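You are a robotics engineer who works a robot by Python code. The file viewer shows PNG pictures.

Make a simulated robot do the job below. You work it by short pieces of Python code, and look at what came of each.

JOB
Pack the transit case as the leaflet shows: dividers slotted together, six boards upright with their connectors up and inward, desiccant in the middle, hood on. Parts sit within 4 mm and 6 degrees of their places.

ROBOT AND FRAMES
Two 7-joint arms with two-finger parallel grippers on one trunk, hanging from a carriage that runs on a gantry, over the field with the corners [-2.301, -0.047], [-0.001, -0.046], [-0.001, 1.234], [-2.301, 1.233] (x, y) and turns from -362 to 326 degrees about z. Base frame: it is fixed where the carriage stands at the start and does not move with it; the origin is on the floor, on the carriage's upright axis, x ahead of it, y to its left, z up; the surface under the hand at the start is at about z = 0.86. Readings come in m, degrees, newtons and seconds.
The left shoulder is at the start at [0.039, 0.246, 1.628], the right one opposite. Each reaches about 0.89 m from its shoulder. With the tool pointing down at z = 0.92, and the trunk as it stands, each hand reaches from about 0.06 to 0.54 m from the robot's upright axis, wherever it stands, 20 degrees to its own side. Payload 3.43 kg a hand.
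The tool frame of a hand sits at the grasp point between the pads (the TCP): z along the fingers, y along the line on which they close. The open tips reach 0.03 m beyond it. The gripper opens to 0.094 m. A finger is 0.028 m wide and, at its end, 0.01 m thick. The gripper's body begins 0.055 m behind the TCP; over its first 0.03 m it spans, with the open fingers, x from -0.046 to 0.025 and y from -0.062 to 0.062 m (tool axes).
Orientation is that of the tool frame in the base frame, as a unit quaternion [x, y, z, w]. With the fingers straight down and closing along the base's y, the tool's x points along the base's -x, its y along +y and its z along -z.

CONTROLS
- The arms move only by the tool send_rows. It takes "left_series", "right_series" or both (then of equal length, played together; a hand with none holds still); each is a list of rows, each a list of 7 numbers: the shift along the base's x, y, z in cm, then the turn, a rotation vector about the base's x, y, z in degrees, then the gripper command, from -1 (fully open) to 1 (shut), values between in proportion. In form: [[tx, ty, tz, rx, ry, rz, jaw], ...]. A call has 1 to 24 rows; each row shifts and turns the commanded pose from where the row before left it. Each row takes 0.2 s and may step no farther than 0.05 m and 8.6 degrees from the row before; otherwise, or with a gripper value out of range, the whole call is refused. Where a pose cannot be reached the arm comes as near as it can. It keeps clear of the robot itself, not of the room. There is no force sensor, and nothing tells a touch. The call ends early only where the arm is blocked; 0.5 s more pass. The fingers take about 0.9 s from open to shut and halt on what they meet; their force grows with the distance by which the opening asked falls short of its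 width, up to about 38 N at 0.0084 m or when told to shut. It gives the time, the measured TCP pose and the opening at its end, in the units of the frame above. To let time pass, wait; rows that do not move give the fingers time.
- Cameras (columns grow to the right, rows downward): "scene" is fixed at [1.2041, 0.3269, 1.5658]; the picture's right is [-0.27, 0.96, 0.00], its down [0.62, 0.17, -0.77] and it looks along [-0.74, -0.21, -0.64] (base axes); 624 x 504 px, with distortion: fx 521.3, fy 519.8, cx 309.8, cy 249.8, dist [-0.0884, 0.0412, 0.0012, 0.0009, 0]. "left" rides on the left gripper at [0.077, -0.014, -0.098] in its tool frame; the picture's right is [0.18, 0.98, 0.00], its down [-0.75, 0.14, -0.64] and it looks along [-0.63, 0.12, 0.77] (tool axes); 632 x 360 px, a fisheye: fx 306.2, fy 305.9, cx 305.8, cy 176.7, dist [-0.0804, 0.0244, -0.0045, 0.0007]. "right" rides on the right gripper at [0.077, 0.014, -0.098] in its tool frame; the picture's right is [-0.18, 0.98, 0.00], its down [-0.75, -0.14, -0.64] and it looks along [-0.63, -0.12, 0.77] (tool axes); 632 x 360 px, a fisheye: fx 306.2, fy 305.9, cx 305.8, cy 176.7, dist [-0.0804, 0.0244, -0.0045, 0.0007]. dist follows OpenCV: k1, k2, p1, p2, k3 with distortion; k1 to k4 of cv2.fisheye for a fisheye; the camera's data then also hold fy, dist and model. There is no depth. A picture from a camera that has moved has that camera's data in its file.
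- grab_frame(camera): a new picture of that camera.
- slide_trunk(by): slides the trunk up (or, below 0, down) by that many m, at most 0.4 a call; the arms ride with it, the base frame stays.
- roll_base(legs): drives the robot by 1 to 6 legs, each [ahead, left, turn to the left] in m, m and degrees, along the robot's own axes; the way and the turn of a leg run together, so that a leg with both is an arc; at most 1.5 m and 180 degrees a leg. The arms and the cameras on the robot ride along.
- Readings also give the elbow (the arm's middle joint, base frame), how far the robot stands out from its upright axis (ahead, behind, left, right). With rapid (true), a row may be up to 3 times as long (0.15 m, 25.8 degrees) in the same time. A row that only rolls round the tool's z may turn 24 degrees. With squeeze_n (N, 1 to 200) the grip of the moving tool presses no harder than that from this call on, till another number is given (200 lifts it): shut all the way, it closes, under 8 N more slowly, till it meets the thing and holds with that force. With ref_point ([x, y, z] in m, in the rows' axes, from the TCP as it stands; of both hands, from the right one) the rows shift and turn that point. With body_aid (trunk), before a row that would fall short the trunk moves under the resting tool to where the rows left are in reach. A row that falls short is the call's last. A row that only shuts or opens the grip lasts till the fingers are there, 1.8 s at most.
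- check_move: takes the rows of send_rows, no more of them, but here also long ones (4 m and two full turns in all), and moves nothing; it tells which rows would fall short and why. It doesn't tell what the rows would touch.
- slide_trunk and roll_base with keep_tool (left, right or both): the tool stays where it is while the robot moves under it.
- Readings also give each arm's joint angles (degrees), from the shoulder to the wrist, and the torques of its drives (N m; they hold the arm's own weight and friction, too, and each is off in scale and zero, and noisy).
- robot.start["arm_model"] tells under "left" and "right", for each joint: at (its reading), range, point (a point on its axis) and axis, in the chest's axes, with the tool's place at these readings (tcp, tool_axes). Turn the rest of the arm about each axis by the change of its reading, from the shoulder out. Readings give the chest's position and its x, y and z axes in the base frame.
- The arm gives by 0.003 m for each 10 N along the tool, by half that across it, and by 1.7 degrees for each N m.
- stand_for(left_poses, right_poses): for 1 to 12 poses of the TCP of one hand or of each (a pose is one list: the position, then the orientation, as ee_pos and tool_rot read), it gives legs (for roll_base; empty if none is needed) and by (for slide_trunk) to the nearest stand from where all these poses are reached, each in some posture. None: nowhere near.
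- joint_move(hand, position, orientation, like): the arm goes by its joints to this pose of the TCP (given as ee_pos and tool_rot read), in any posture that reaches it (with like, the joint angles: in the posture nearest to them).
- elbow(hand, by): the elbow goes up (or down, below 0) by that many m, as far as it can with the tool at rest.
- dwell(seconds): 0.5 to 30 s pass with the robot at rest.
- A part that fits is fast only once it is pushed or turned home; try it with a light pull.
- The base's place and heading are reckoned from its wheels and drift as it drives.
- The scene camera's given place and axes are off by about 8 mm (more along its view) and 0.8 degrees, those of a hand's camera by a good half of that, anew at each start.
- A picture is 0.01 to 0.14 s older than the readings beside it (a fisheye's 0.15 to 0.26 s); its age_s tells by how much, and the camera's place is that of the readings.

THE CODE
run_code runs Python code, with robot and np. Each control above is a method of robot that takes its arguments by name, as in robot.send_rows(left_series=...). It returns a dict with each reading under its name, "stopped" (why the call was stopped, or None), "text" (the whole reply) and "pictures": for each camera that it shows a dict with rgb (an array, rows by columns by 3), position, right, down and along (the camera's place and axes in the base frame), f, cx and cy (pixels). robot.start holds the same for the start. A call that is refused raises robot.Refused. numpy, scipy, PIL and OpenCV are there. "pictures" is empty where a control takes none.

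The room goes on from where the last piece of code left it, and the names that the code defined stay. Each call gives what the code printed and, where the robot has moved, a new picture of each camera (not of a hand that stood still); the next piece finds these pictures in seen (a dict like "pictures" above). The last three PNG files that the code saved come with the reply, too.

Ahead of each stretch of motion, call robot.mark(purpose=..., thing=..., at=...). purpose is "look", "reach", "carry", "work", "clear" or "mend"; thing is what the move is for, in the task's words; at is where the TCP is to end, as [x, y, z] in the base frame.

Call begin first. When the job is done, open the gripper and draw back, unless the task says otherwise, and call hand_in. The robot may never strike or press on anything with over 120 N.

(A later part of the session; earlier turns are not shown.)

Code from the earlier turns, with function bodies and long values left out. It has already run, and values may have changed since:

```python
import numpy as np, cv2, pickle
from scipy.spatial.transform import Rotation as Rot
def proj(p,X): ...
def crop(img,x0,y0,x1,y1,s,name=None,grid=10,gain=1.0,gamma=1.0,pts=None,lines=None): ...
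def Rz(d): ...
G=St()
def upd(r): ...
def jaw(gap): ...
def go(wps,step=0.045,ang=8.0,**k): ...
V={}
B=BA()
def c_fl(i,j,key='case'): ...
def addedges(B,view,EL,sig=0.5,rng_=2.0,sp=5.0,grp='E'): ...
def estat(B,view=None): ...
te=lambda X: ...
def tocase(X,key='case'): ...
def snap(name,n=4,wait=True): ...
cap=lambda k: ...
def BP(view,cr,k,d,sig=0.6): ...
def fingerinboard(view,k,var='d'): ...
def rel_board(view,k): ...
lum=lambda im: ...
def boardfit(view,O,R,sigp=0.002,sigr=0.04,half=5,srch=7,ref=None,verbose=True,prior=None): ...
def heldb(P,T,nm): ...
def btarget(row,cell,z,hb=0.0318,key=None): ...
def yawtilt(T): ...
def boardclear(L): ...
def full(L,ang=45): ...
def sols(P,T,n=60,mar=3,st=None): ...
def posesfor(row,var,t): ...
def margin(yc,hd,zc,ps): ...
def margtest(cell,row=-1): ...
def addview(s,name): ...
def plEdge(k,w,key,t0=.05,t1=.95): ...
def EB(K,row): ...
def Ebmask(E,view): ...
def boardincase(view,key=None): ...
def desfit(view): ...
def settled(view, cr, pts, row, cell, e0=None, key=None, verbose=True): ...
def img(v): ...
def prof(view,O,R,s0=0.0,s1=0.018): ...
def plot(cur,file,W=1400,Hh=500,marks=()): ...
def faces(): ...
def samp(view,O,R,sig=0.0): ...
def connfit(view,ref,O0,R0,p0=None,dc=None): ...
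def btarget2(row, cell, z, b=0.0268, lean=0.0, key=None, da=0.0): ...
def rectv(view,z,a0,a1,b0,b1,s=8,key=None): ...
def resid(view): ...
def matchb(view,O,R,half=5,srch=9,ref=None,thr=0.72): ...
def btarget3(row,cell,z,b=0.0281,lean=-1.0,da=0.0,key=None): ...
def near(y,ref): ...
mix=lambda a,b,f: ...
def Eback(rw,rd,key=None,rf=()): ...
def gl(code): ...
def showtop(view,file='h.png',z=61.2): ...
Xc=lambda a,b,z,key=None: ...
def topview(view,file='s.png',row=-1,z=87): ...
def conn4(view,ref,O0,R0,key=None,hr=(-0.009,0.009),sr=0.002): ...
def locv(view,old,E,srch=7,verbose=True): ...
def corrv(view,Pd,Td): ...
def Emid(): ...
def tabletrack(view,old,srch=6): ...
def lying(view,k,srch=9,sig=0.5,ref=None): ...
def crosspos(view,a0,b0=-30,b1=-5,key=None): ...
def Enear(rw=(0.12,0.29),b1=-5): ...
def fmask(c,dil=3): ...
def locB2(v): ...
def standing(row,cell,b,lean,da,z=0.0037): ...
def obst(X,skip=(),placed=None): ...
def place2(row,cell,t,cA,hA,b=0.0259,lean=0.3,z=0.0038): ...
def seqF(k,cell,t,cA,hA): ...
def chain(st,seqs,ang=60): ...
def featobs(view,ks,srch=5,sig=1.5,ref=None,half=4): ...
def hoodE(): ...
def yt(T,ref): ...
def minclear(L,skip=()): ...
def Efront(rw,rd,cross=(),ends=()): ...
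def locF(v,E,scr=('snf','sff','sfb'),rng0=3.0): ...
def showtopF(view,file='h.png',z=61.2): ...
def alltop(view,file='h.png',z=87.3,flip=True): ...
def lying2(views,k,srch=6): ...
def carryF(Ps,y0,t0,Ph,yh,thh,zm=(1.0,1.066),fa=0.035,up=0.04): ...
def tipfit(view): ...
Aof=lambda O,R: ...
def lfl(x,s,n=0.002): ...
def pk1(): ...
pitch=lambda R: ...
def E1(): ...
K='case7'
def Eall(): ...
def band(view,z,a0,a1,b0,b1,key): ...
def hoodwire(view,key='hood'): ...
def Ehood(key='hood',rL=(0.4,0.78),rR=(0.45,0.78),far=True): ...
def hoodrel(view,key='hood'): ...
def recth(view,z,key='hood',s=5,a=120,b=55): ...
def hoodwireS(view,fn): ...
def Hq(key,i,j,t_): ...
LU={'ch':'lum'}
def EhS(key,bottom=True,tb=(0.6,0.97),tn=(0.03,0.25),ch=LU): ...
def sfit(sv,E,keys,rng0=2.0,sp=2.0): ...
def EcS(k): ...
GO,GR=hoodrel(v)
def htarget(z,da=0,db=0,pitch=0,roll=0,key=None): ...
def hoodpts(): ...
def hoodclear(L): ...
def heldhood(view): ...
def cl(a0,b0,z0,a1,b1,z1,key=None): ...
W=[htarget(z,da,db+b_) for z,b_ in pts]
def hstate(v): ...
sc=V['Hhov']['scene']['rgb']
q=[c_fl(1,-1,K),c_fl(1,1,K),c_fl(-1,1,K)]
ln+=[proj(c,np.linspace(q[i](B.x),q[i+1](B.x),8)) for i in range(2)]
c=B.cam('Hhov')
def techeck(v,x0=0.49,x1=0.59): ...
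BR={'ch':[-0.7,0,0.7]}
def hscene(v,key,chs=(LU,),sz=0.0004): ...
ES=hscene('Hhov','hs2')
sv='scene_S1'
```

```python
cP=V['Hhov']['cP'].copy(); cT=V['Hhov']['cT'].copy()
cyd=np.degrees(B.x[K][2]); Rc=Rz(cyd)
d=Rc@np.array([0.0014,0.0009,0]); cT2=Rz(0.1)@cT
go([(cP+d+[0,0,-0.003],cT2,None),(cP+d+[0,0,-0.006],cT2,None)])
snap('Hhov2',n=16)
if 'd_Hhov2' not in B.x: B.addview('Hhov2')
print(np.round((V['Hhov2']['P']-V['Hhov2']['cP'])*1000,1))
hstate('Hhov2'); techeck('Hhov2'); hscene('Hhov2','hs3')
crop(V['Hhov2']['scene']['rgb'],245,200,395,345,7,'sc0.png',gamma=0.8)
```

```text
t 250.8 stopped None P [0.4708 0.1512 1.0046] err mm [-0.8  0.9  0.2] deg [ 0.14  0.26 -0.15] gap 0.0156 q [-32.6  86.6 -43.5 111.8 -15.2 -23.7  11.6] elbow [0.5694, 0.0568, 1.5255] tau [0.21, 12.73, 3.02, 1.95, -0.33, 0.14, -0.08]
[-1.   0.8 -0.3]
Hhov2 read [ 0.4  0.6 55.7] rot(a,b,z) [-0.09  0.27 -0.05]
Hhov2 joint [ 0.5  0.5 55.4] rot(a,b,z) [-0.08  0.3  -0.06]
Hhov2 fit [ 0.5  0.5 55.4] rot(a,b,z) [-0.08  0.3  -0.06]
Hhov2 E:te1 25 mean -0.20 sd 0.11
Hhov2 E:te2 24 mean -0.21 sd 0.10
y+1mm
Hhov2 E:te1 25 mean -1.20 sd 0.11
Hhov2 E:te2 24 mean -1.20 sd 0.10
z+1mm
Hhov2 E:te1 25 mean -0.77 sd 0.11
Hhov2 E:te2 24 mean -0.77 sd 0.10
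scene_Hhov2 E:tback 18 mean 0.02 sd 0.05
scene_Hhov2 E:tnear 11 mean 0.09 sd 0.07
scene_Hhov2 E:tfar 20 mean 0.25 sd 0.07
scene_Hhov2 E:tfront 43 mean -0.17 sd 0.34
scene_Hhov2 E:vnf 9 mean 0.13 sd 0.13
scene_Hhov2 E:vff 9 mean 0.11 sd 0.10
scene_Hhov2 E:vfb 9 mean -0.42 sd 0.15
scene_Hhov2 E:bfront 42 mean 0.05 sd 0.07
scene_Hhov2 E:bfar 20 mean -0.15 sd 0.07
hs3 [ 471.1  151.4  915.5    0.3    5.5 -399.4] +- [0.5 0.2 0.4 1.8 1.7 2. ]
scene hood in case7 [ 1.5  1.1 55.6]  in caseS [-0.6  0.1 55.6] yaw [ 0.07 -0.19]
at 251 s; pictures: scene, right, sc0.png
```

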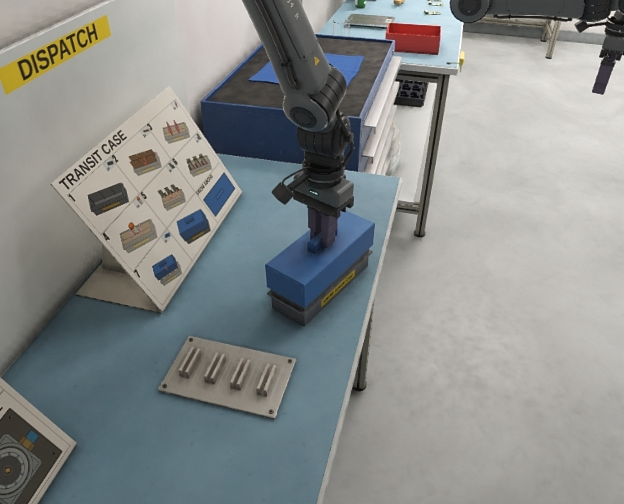

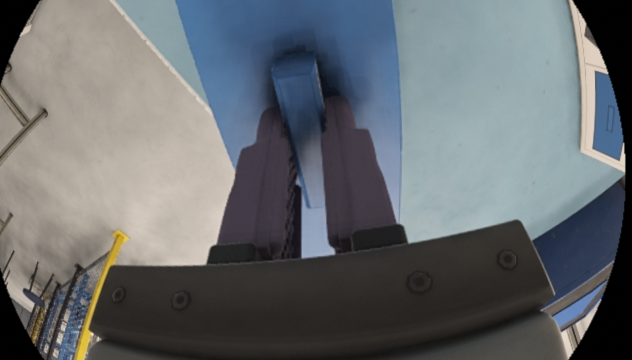

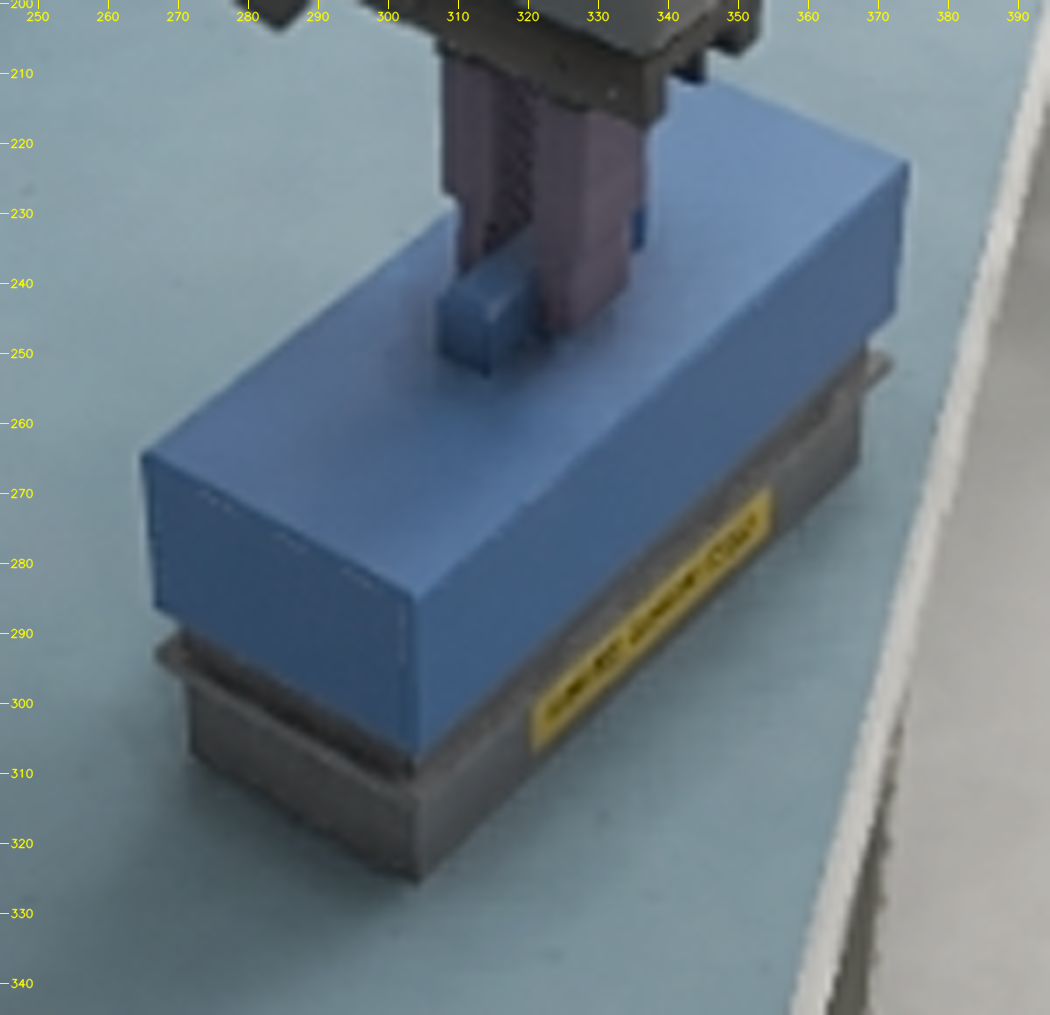

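```python
cP=V['Hhov2']['cP'].copy(); cT=V['Hhov2']['cT'].copy()
go([(cP+[0,0,-0.003],cT,None),(cP+[0,0,-0.006],cT,None),(cP+[0,0,-0.009],cT,None)])
e=(G.P-G.cP)*1000; dr=np.degrees(Rot.from_matrix(G.T@V['Hhov2']['T'].T).as_rotvec()); print('err',np.round(e,1),'rot',np.round(dr,2))
if e[2]<1.2 and np.abs(dr).max()<0.35:
    go([(cP+[0,0,-0.012],cT,None),(cP+[0,0,-0.0145],cT,None),(cP+[0,0,-0.016],cT,None)])
snap('Hhome',n=16)
if 'd_Hhome' not in B.x: B.addview('Hhome')
print(np.round((V['Hhome']['P']-V['Hhome']['cP'])*1000,1))
hstate('Hhome'); techeck('Hhome'); hscene('Hhome','hs4',sz=0.002)
crop(V['Hhome']['scene']['rgb'],245,200,395,345,7,'sc0.png',gamma=0.8)
a=img('Hhov2').astype(float); b=img('Hhome').astype(float)
ov=np.stack([a.mean(2),b.mean(2),b.mean(2)],2)
crop(np.clip(ov*1.3,0,255).astype(np.uint8),160,0,440,260,4,'ov.png')
```

```text
t 252.1 stopped None P [0.4683 0.1503 0.9948] err mm [-3.3 -0.  -0.6] deg [ 0.03  0.28 -0.15] gap 0.0156 q [-32.1  84.5 -43.4 110.1 -15.9 -23.8  10.2] elbow [0.5622, 0.0513, 1.5179] tau [-0.07, 13.71, 3.48, 2.32, -0.15, -0.11, 0.03]
err [-3.3 -0.  -0.6] rot [0. 0. 0.]
t 252.9 stopped None P [0.47   0.15   0.9895] err mm [-1.6 -0.3  1.1] deg [-0.04 -0.05 -0.15] gap 0.0156 q [-31.8  83.3 -43.3 109.3 -16.2 -24.3   9.6] elbow [0.5627, 0.0491, 1.5157] tau [-0.1, 12.1, 2.81, 0.97, -0.01, 0.2, -0.03]
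[-1.6 -0.3  1.1]
Hhome read [ 0.6 -0.6 41.1] rot(a,b,z) [-0.04  0.05 -0.05]
Hhome joint [ 0.8 -0.5 41.4] rot(a,b,z) [-0.05  0.03 -0.07]
Hhome fit [ 0.8 -0.5 41.4] rot(a,b,z) [-0.05  0.03 -0.07]
Hhome E:te1 26 mean 0.59 sd 0.10
Hhome E:te2 25 mean 0.56 sd 0.11
y+1mm
Hhome E:te1 26 mean -0.44 sd 0.11
Hhome E:te2 25 mean -0.45 sd 0.11
z+1mm
Hhome E:te1 26 mean -0.04 sd 0.10
Hhome E:te2 25 mean -0.06 sd 0.11
scene_Hhome E:tback 18 mean 0.02 sd 0.05
scene_Hhome E:tnear 11 mean -0.03 sd 0.11
scene_Hhome E:tfar 20 mean 0.37 sd 0.09
scene_Hhome E:tfront 43 mean -0.01 sd 0.31
scene_Hhome E:vnf 9 mean -0.04 sd 0.11
scene_Hhome E:vff 9 mean -0.07 sd 0.18
scene_Hhome E:vfb 9 mean -0.34 sd 0.11
scene_Hhome E:bfront 42 mean -0.45 sd 0.68
scene_Hhome E:bfar 20 mean 0.00 sd 0.09
hs4 [ 472.9  151.4  902.9   -1.3   -0.7 -400.4] +- [1.  0.3 0.9 1.8 1.7 2.1]
scene hood in case7 [ 3.1  1.8 43.1]  in caseS [ 1.1  0.8 43.1] yaw [ 0.01 -0.25]
at 253 s; pictures: scene, right, sc0.png, ov.png
```

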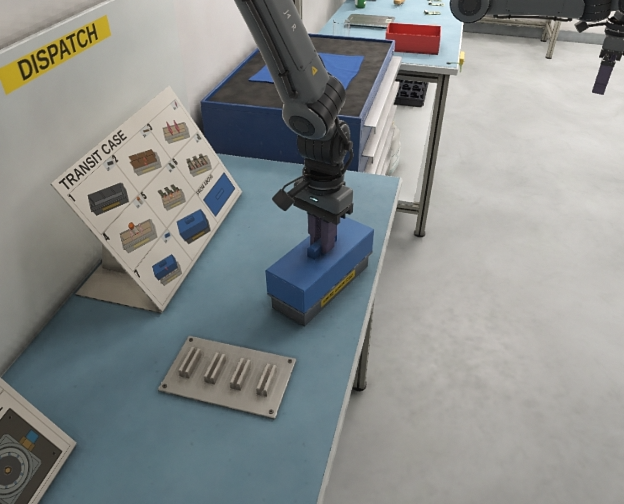

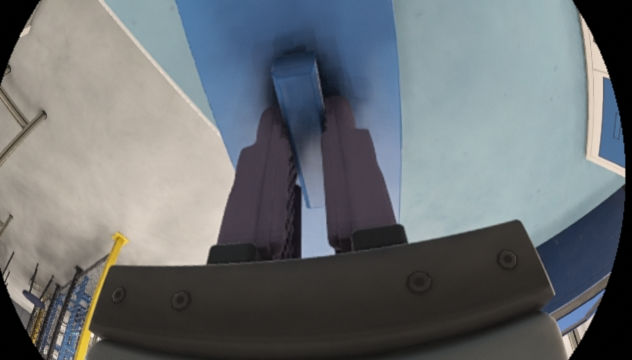

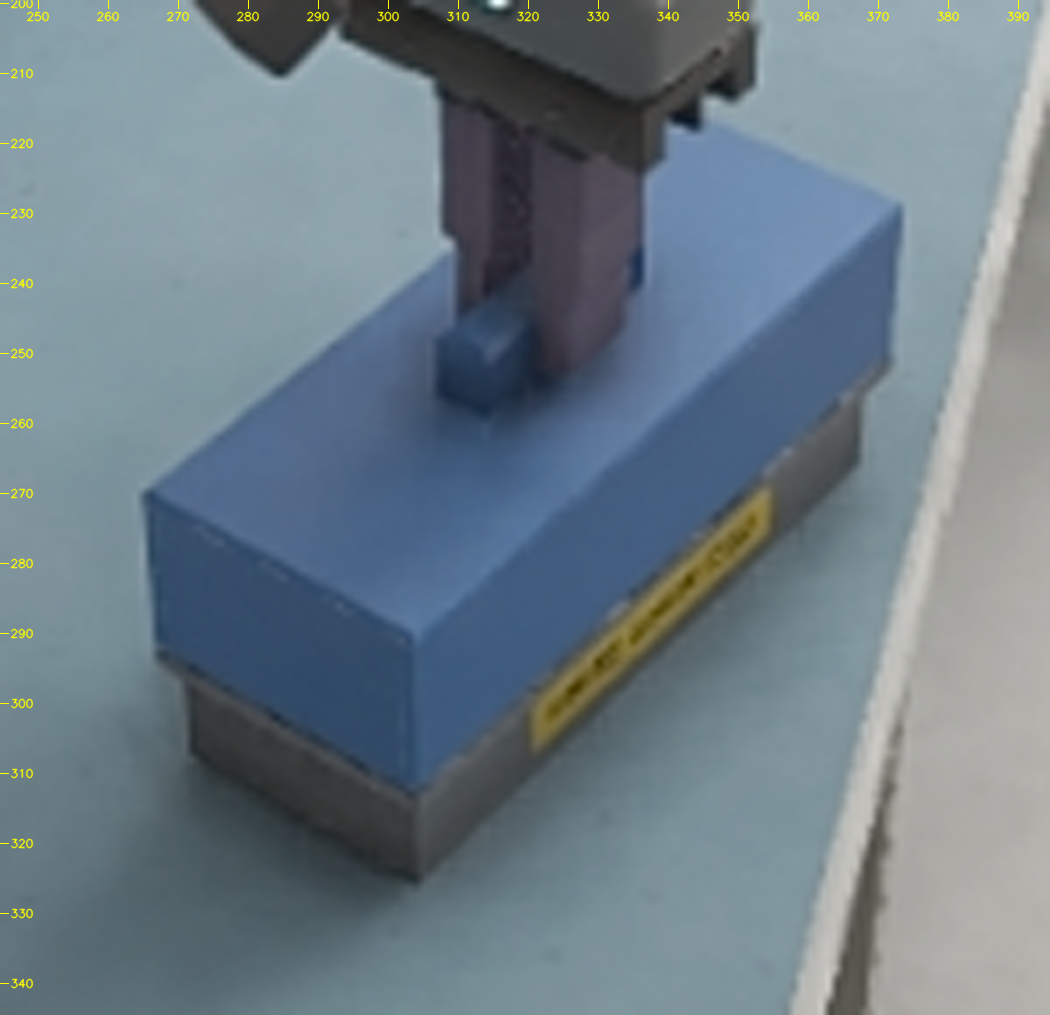

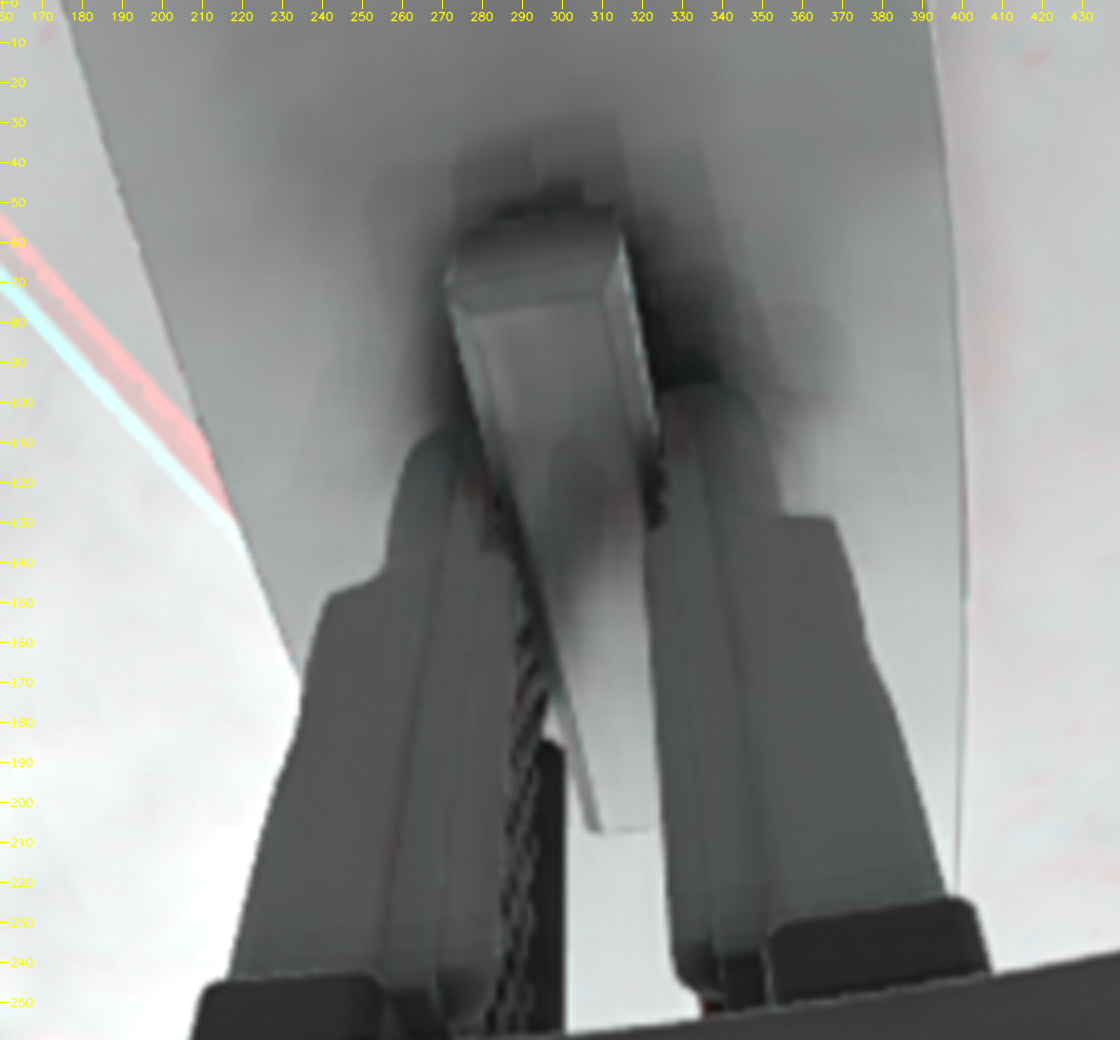

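```python
a=V['S1']['scene']['rgb'].astype(float); b=V['Hhome']['scene']['rgb'].astype(float)
ov=np.stack([a.mean(2),b.mean(2),b.mean(2)],2)
crop(np.clip(ov*1.3,0,255).astype(np.uint8),255,235,385,335,8,'ov.png')
for up in (9,11,13,15):
    print(up,robot.check_move(right_series=[[0,0,up,0,0,0,-1]])['text'][:200])
print(jaw(0.035),jaw(0.094))
```

```text
9 every row is in reach
11 every row is in reach
13 every row is in reach
15 every row is in reach
0.25531914893617014 -1.0
at 253 s; pictures: scene, ov.png
```

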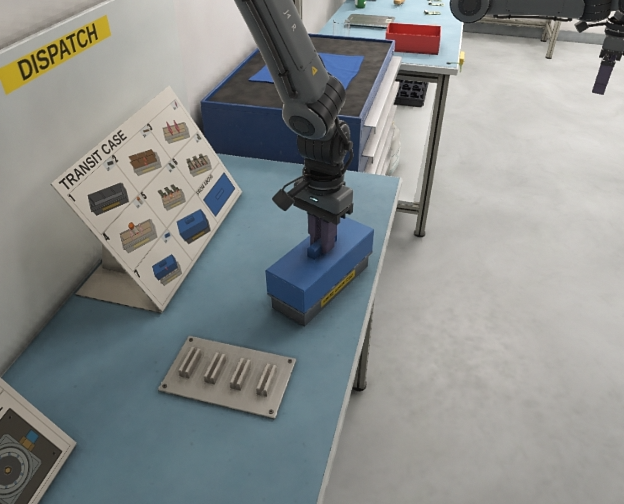

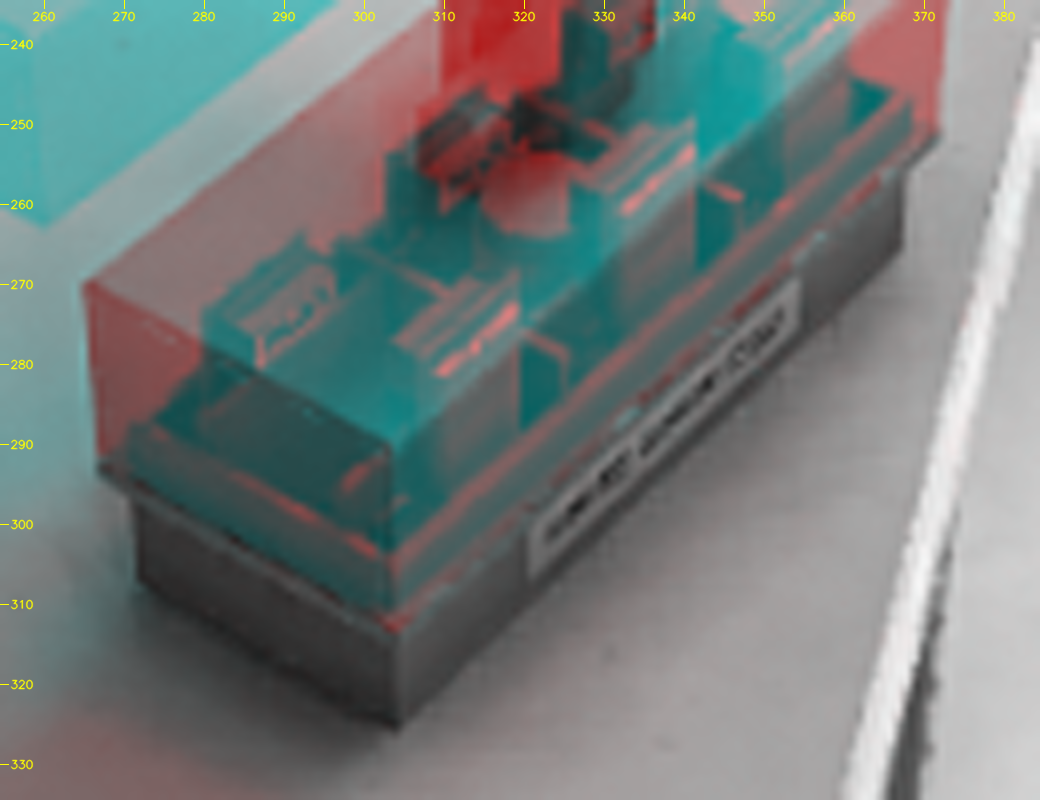

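```python
robot.mark(purpose='clear',thing='hood',at=[float(v) for v in G.cP+[0,0,0.13]])
r=robot.send_rows(right_series=[[0,0,0,0,0,0,0.2],[0,0,1.0,0,0,0,-0.2],[0,0,2.5,0,0,0,-0.7],[0,0,4.0,0,0,0,-1],[0,0,3.5,0,0,0,-1],[0,0,2.0,0,0,0,-1]])
print(r['stopped']); upd(r)
snap('Hend',n=16)
print(V['Hend']['P'],V['Hend']['gap'])
if 'd_Hend' not in B.x: B.addview('Hend')
a=V['Hhome']['scene']['rgb'].astype(float); b=V['Hend']['scene']['rgb'].astype(float)
ov=np.stack([a.mean(2),b.mean(2),b.mean(2)],2)
crop(np.clip(ov*1.3,0,255).astype(np.uint8),245,200,395,345,7,'ov.png')
crop(V['Hend']['scene']['rgb'],245,200,395,345,7,'sc0.png',gamma=0.8)
crop(V['Hend']['scene']['rgb'],40,80,260,320,5,'leaf.png')
```

```text
None
[0.4693 0.1509 1.1163] 0.0939
at 256 s; pictures: scene, right, ov.png, sc0.png, leaf.png
```

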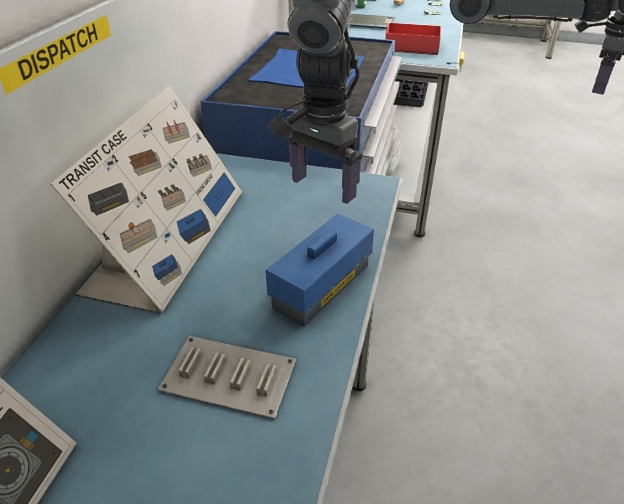

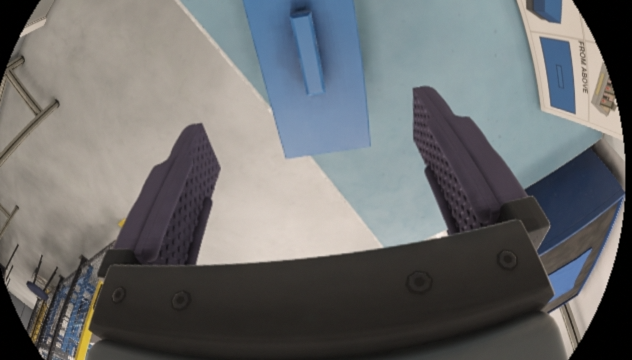

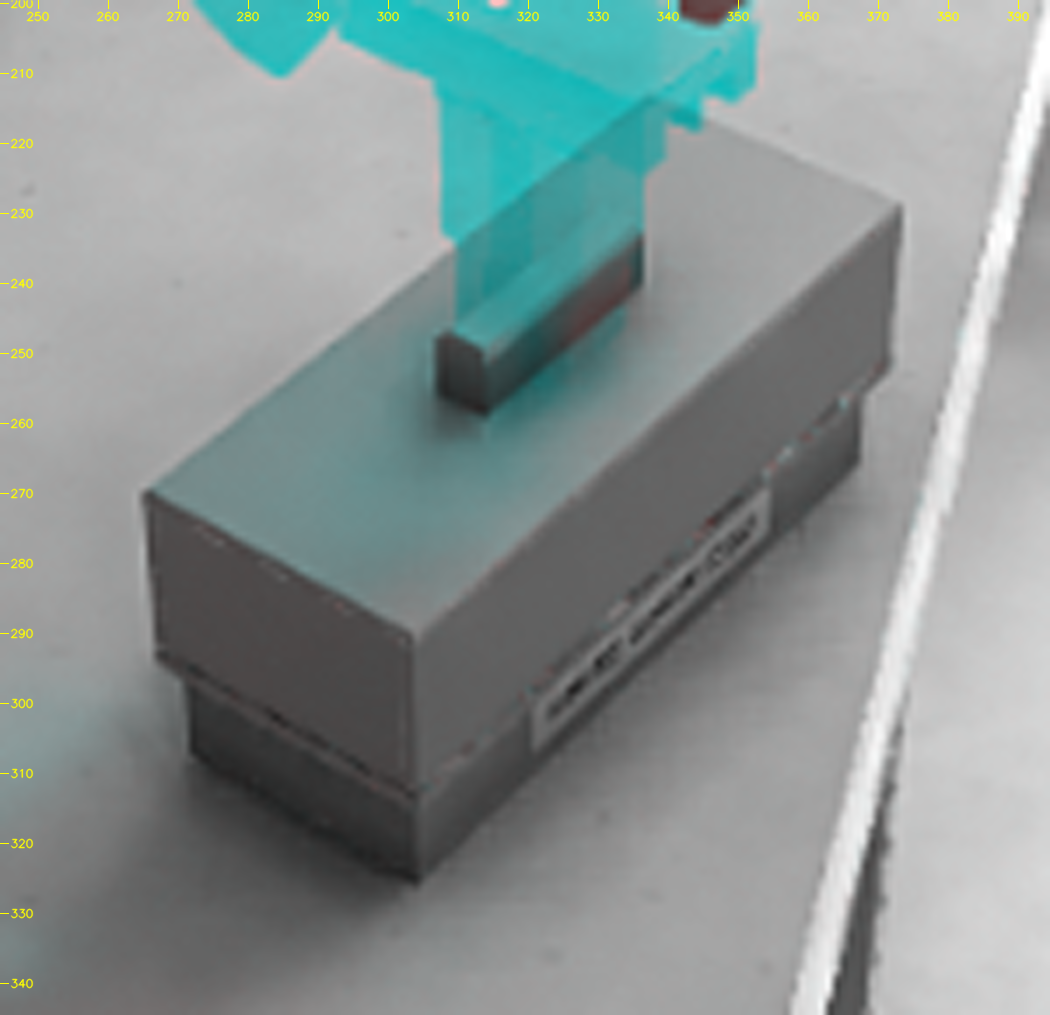

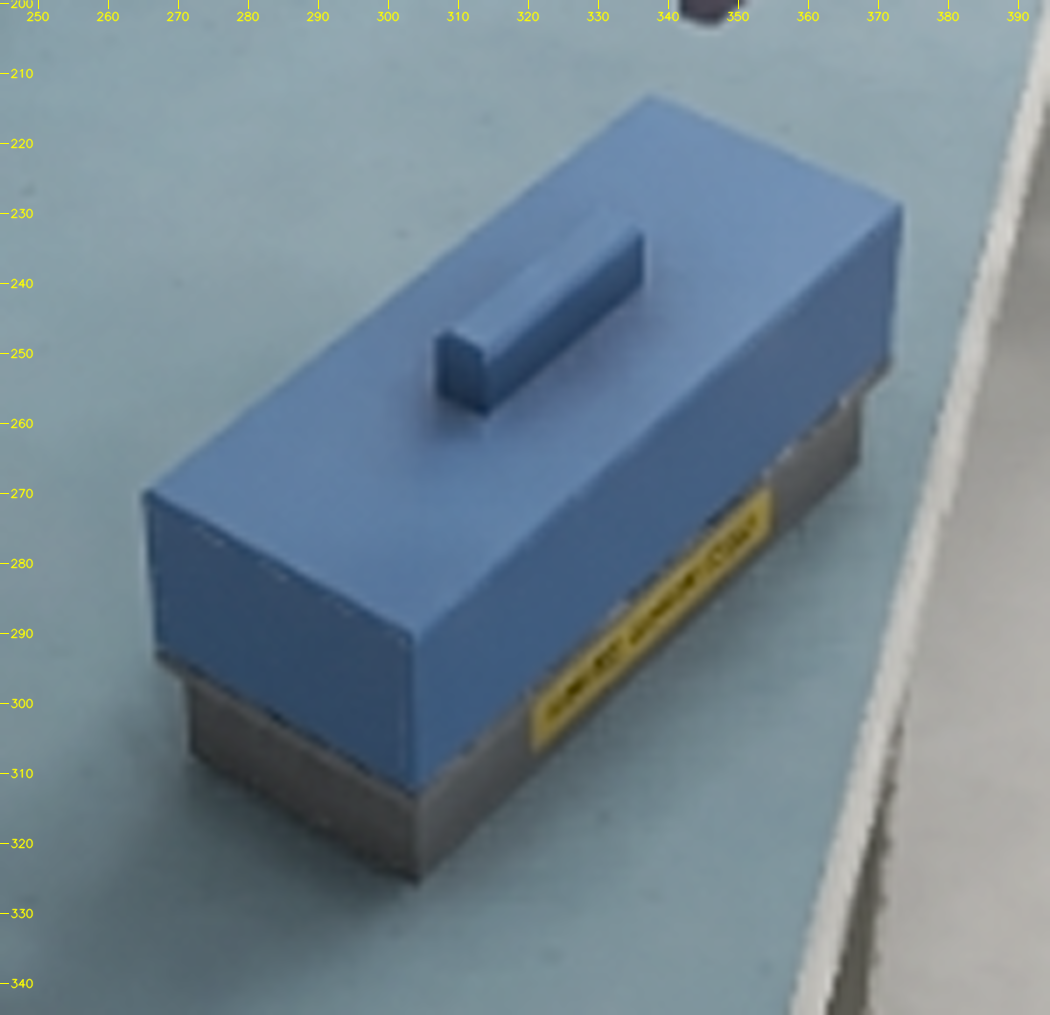

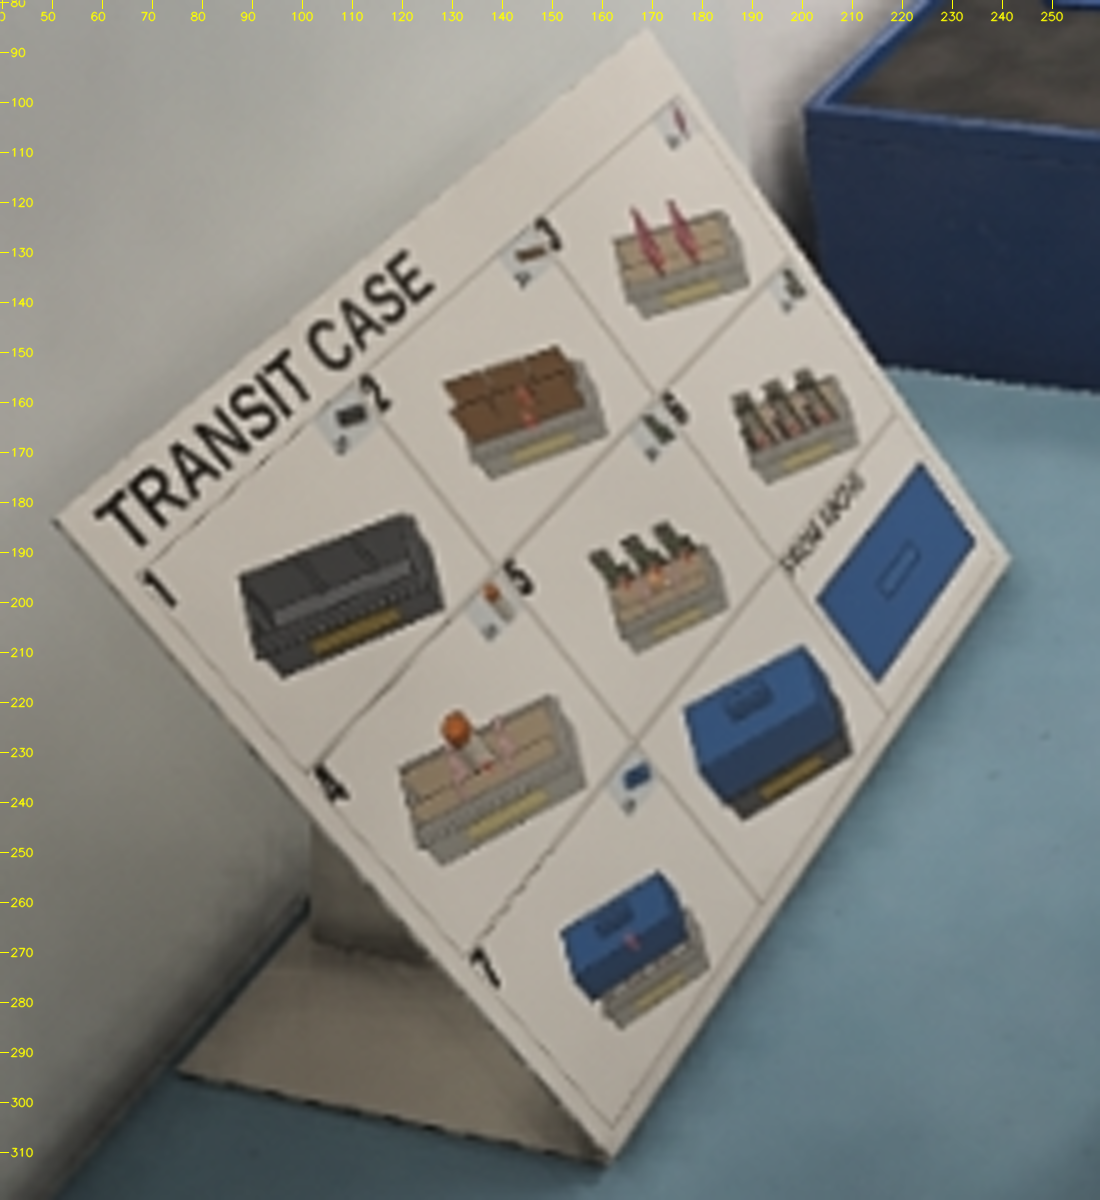

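```python
print(r['text'][:1200])
```

```text
t: 255.5
left_ee_pos: [-0.2321, 0.7141, 1.0888]
left_tool_rot: [-0.607, 0.795, 0.0, 0.0]
left_finger_gap: 0.0941
left_joint angles: [7.2, 3.3, 12.5, 93.1, 8.7, -101.0, -21.4]
left_joint torques: [11.41, 2.39, 0.55, 8.3, -0.03, -0.13, -0.07]
left_elbow: [-0.2378, 0.3563, 1.2414]
right_ee_pos: [0.4691, 0.1507, 1.1167]
right_tool_rot: [0.98, -0.201, 0.001, 0.0]
right_finger_gap: 0.0939
right_joint angles: [-33.6, 112.9, -51.4, 130.9, -2.8, -22.0, 23.0]
right_joint torques: [1.91, 12.28, 1.22, 1.59, -0.22, 0.01, -0.06]
right_elbow: [0.5731, 0.1369, 1.6526]
right joints allow a turn about the tool's z of: [150.0, -200.0]
trunk travel left (down, up): [-0.727, 0.054]
robot x, y, heading: [-0.0036, 0.1735, 74.9]
stands out: [0.511, 0.094, 0.425, 0.643]
chest position: [-0.0037, 0.1744, 1.5728]
chest axes: [[0.2634, 0.9647, 0.0], [-0.9647, 0.2634, 0.0], [0.0, 0.0, 1.0]]
at 256 s; pictures: none, as the robot has not moved
```

Request:
hand_in()

```text
Handed in.
```

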